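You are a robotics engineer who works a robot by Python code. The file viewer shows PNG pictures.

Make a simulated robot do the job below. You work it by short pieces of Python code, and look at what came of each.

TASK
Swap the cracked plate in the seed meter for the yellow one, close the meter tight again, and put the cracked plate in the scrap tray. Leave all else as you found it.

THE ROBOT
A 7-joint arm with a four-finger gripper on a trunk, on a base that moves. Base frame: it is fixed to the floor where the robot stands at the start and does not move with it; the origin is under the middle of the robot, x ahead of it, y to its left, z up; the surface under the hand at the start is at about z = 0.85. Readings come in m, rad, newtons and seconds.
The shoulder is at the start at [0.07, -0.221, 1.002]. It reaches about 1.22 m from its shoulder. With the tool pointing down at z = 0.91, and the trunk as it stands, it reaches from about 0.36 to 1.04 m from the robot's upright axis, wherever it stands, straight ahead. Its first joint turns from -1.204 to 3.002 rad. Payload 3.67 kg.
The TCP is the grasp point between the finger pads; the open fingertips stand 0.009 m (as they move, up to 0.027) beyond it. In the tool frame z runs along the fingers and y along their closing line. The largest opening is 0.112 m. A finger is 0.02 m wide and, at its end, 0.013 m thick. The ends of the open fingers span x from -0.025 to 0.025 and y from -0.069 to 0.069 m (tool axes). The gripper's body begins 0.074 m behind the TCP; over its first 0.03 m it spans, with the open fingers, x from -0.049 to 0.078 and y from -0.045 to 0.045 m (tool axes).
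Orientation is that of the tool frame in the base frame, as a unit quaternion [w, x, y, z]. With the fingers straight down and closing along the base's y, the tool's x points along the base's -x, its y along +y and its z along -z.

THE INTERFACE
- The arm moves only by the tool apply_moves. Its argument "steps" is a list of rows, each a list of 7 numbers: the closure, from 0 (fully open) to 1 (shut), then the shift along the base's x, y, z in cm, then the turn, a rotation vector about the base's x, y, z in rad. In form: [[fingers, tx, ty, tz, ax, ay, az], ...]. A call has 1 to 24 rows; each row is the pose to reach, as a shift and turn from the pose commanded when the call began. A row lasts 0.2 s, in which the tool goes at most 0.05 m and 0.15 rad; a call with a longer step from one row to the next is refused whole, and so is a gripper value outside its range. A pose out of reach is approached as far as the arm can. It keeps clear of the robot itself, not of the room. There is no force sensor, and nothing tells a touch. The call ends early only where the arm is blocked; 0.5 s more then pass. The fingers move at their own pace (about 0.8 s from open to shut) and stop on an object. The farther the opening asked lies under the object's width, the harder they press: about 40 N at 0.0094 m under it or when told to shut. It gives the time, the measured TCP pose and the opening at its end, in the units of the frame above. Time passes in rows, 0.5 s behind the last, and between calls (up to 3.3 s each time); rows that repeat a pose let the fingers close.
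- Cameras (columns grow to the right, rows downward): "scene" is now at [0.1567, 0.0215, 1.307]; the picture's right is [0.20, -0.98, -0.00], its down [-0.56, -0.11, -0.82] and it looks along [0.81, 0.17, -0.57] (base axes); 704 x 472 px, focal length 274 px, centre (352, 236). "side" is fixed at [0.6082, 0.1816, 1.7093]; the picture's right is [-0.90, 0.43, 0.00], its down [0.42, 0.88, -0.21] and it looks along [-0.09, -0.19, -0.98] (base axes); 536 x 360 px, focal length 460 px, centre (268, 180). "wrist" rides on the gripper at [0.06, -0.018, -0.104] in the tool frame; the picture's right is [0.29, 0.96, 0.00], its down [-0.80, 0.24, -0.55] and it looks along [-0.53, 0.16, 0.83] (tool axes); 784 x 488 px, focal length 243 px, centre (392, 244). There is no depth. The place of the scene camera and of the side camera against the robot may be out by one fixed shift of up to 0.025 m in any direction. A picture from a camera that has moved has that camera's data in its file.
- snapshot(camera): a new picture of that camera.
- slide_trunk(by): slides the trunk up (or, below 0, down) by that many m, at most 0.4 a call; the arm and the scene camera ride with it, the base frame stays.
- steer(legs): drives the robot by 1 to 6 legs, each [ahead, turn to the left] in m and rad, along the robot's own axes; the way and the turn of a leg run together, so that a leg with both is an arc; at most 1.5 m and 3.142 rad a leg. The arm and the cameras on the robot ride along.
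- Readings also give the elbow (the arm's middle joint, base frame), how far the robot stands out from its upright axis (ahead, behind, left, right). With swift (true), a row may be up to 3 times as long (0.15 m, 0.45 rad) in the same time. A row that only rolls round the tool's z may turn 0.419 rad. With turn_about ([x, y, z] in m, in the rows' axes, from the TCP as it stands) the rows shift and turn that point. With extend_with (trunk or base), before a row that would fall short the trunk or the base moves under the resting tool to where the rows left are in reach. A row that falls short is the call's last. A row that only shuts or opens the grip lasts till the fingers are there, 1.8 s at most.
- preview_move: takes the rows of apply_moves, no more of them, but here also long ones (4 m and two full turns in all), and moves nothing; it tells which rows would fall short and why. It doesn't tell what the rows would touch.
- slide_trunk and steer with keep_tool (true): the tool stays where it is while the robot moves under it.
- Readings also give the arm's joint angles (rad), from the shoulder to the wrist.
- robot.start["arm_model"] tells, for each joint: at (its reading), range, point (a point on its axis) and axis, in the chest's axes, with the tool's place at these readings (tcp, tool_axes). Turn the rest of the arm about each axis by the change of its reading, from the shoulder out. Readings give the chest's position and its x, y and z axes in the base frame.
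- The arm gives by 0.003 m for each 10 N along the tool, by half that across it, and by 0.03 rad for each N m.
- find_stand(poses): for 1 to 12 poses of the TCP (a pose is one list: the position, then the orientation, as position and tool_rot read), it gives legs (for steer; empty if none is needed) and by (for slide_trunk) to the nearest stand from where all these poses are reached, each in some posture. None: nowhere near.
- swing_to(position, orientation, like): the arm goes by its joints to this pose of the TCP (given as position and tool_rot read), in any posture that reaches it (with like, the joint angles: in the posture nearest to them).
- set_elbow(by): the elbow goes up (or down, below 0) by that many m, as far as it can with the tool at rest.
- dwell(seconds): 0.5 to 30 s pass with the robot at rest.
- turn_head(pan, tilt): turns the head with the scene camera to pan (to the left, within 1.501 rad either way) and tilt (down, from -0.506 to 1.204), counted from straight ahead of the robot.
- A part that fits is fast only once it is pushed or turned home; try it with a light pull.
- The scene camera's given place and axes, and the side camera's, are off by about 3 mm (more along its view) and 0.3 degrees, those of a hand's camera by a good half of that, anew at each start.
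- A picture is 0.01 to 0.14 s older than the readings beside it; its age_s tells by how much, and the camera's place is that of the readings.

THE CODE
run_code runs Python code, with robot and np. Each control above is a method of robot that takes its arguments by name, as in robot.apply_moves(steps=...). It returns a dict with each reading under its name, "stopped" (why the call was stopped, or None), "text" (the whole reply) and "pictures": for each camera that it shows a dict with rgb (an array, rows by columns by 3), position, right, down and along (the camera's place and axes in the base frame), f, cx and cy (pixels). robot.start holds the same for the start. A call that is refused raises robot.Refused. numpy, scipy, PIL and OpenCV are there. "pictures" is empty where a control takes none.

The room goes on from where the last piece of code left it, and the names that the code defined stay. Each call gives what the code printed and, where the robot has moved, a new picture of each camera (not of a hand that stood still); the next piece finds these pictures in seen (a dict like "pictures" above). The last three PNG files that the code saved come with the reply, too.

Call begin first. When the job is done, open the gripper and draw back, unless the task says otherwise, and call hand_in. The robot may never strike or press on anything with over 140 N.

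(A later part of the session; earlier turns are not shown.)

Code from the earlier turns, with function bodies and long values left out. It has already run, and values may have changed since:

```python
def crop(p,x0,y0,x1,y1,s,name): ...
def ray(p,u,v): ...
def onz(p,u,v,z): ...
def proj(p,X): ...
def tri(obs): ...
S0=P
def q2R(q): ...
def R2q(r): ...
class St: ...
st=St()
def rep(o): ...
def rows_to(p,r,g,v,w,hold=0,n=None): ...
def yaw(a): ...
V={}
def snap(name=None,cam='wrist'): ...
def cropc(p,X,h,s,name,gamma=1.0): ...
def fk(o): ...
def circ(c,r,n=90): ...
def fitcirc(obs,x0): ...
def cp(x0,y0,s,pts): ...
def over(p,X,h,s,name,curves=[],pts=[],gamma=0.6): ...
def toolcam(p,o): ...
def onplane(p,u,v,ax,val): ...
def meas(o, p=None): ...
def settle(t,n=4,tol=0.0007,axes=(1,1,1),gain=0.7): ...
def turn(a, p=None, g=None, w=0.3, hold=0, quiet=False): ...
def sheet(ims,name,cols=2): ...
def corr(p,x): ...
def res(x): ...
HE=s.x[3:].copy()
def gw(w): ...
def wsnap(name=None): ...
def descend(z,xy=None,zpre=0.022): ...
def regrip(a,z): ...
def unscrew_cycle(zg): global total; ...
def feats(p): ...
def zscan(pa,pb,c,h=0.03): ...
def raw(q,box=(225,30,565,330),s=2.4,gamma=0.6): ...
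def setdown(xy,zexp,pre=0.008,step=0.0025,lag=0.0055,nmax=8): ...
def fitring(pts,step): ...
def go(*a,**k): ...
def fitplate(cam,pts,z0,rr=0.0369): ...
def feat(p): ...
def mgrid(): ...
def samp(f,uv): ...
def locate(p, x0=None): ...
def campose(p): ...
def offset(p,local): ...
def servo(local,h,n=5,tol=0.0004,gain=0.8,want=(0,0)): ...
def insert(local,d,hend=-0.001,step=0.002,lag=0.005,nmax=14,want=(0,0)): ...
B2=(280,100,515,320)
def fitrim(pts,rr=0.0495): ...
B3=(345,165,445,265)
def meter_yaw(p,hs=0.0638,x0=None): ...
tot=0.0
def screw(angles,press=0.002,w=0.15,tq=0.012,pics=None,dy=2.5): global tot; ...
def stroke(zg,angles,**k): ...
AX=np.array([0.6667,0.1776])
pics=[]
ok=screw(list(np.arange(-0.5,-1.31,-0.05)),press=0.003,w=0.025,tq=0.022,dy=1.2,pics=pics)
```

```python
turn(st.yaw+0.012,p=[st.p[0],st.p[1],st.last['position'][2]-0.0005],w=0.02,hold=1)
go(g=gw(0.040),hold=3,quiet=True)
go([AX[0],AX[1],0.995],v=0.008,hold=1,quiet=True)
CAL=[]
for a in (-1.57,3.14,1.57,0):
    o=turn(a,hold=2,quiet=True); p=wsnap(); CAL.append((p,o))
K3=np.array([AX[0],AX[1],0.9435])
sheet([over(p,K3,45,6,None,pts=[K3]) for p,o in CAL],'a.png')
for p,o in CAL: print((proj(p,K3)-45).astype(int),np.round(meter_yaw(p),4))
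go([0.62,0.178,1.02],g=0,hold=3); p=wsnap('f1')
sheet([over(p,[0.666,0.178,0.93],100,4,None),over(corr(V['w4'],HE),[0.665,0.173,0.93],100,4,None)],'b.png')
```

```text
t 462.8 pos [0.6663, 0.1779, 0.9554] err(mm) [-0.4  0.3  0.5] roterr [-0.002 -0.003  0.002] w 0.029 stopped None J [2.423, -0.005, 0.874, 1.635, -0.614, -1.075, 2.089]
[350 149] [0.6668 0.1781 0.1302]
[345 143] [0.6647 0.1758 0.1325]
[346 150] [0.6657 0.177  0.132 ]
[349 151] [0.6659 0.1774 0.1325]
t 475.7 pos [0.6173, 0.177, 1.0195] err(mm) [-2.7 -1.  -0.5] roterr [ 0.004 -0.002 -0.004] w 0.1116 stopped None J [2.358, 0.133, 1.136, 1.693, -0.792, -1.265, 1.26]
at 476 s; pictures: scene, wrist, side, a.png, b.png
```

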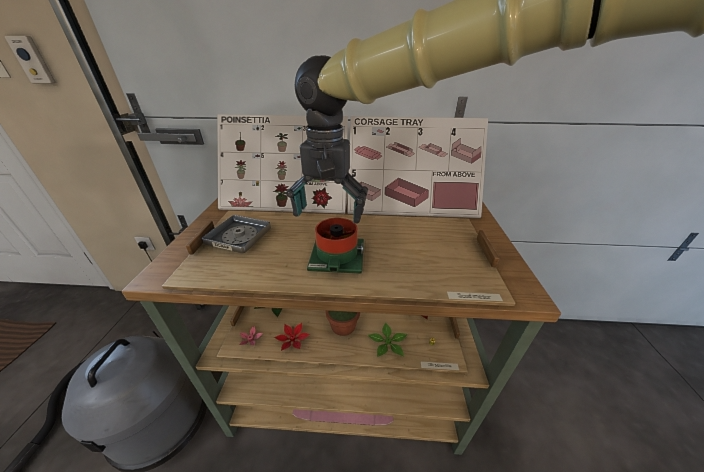

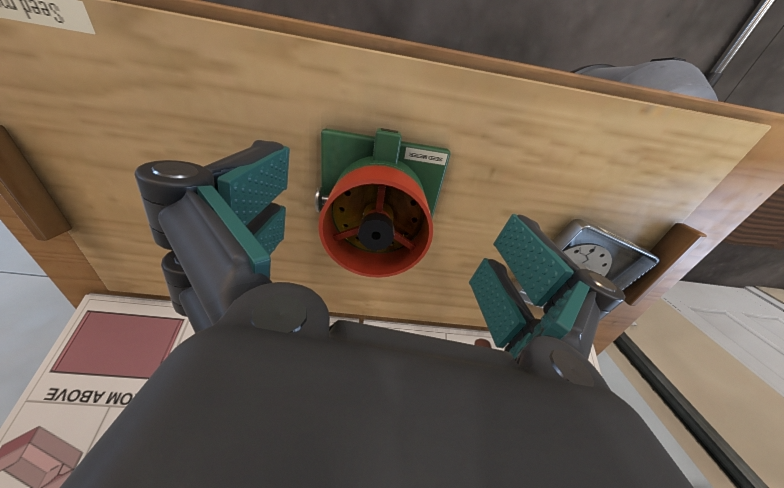

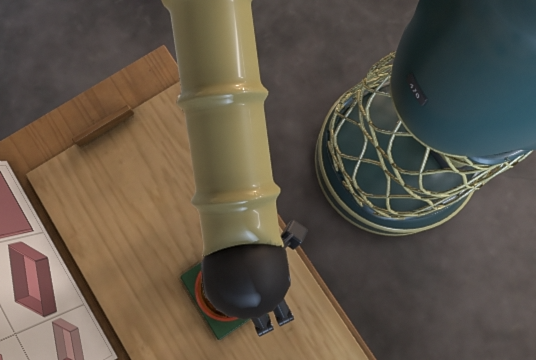

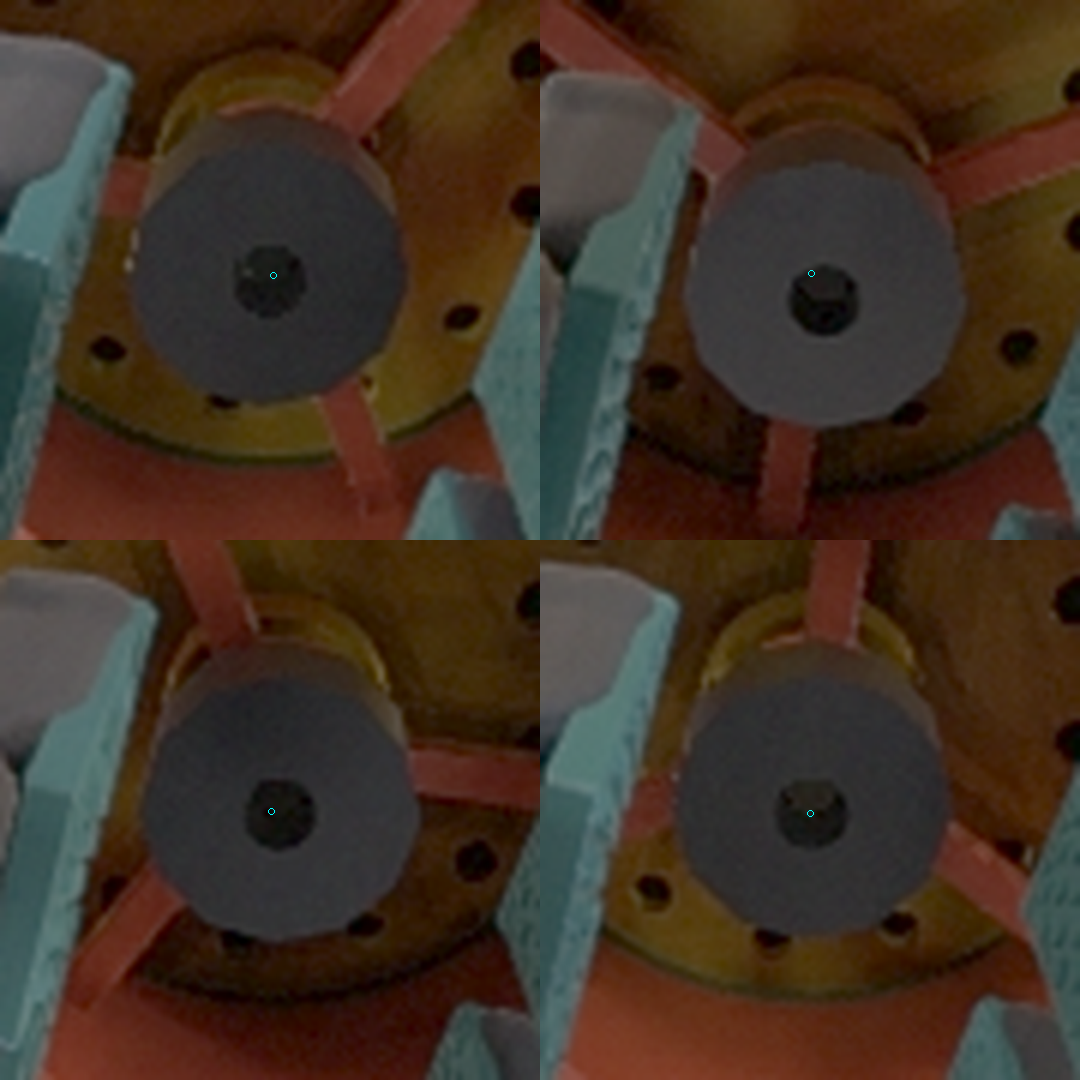

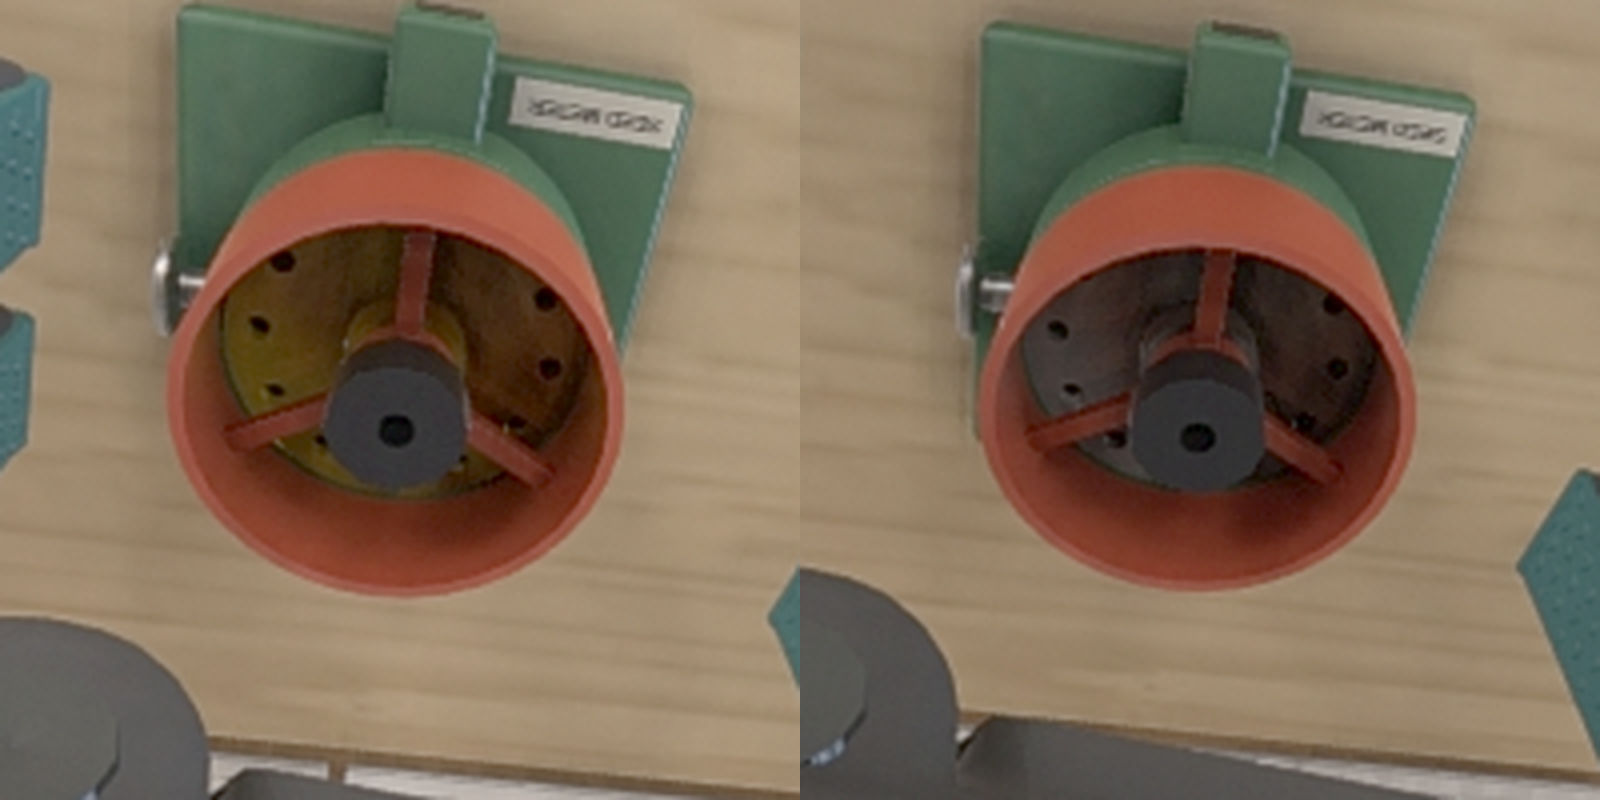

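```python
print(tri([(CAL[0][0],350+270/6,149+281/6),(CAL[1][0],345+284/6,143+299/6),(CAL[2][0],346+280/6,150+275/6),(CAL[3][0],349+272/6,151+273/6),(V['f1'],proj(V['f1'],[0.666,0.178,0.93])[0]//1-100+396/4,proj(V['f1'],[0.666,0.178,0.93])[1]//1-100+431/4)]))
go([0.61,0.15,1.09],v=0.03,quiet=True)
go([0.60,-0.20,1.10],v=0.035,hold=2)
ps=snap('end','scene')
sheet([raw(q,(120,170,570,400),2.6,0.9) for q in (S0['scene'],ps)],'a.png',1)
```

```text
(array([0.6656, 0.177 , 0.9452]), [array([-1.3,  0.5]), array([-1.7, -1.5]), array([ 0.5, -0.1]), array([-0.7, -0.6]), array([-0.4,  1. ])])
t 479.7 pos [0.5997, -0.2018, 1.0996] err(mm) [-0.3 -1.8 -0.4] roterr [ 0.004  0.    -0.004] w 0.1116 stopped None J [2.562, 0.808, 0.995, 1.962, -0.908, -1.541, 0.948]
at 480 s; pictures: scene, wrist, side, a.png
```

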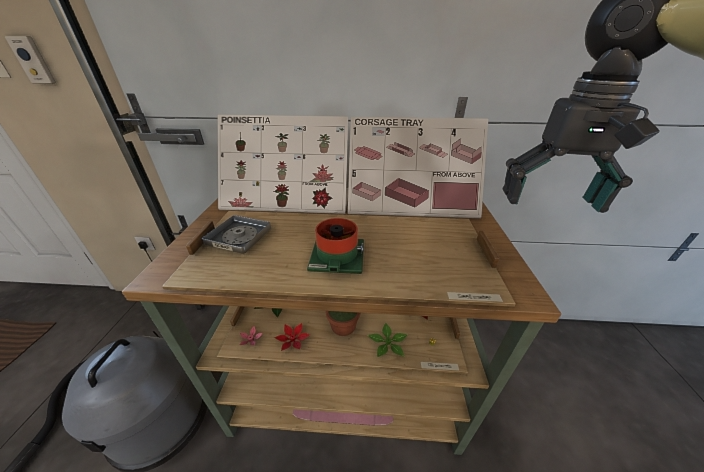

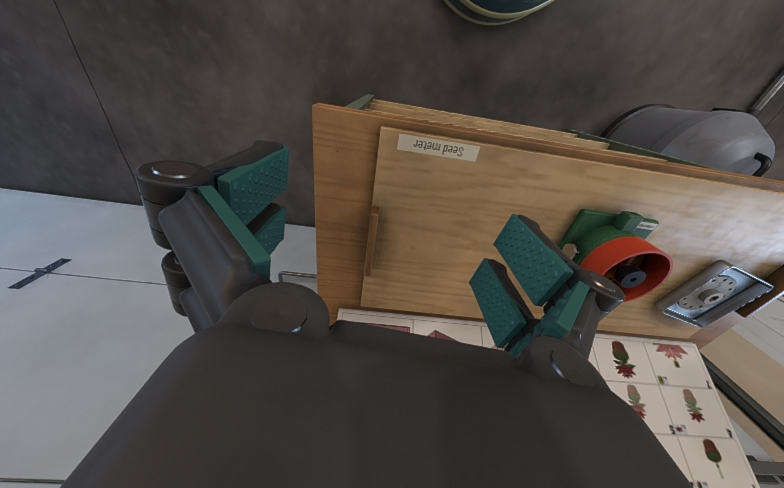

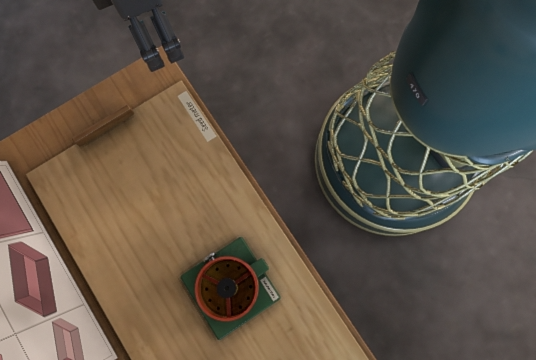

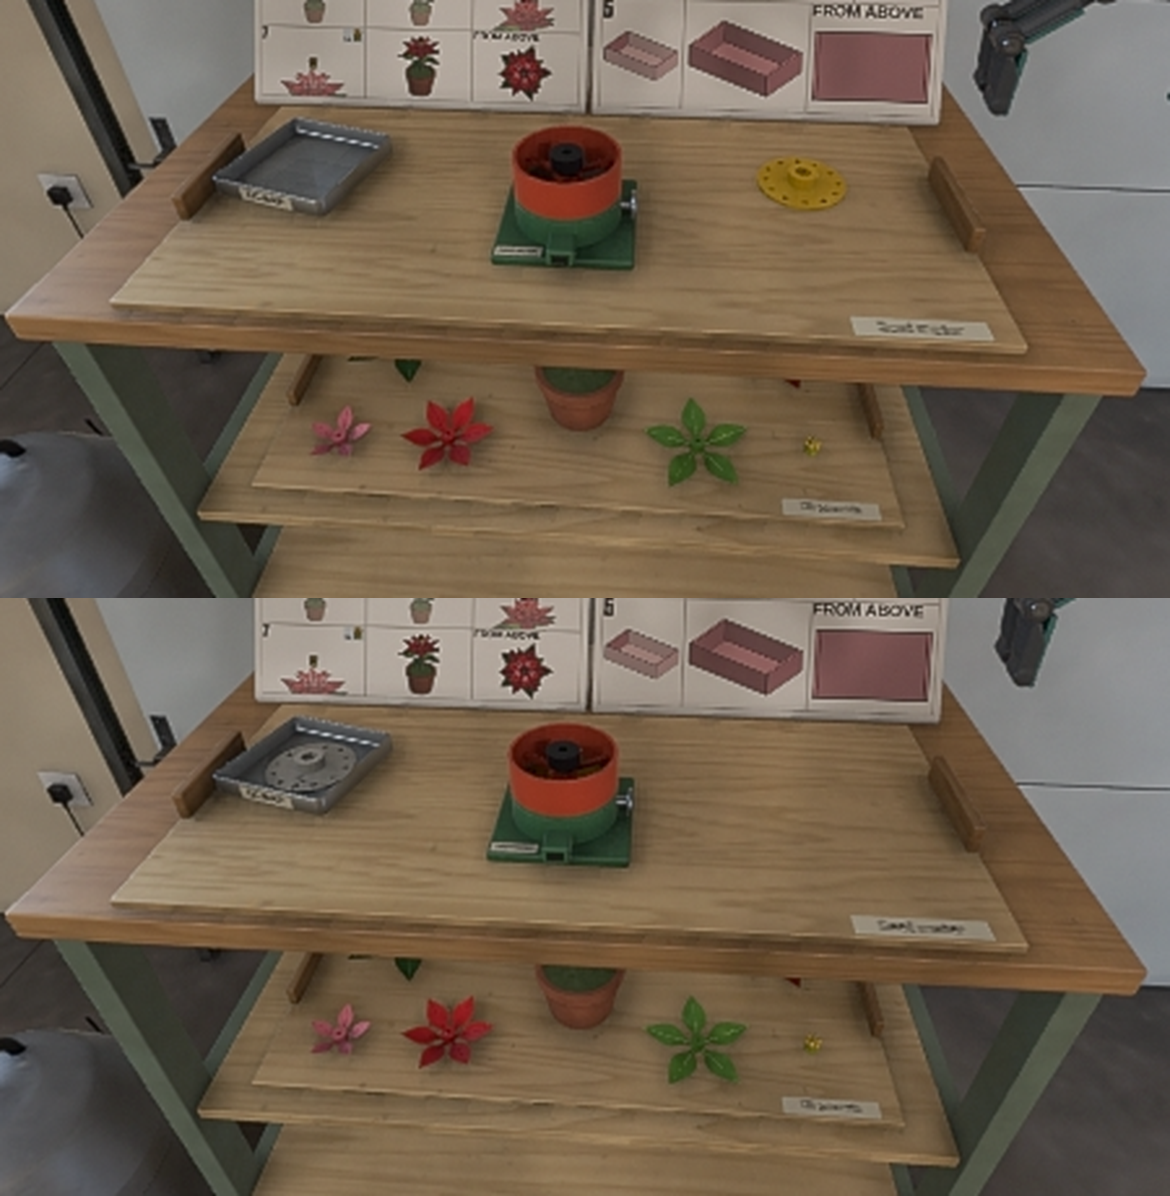

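Request:
hand_in()

```text
Handed in.
```

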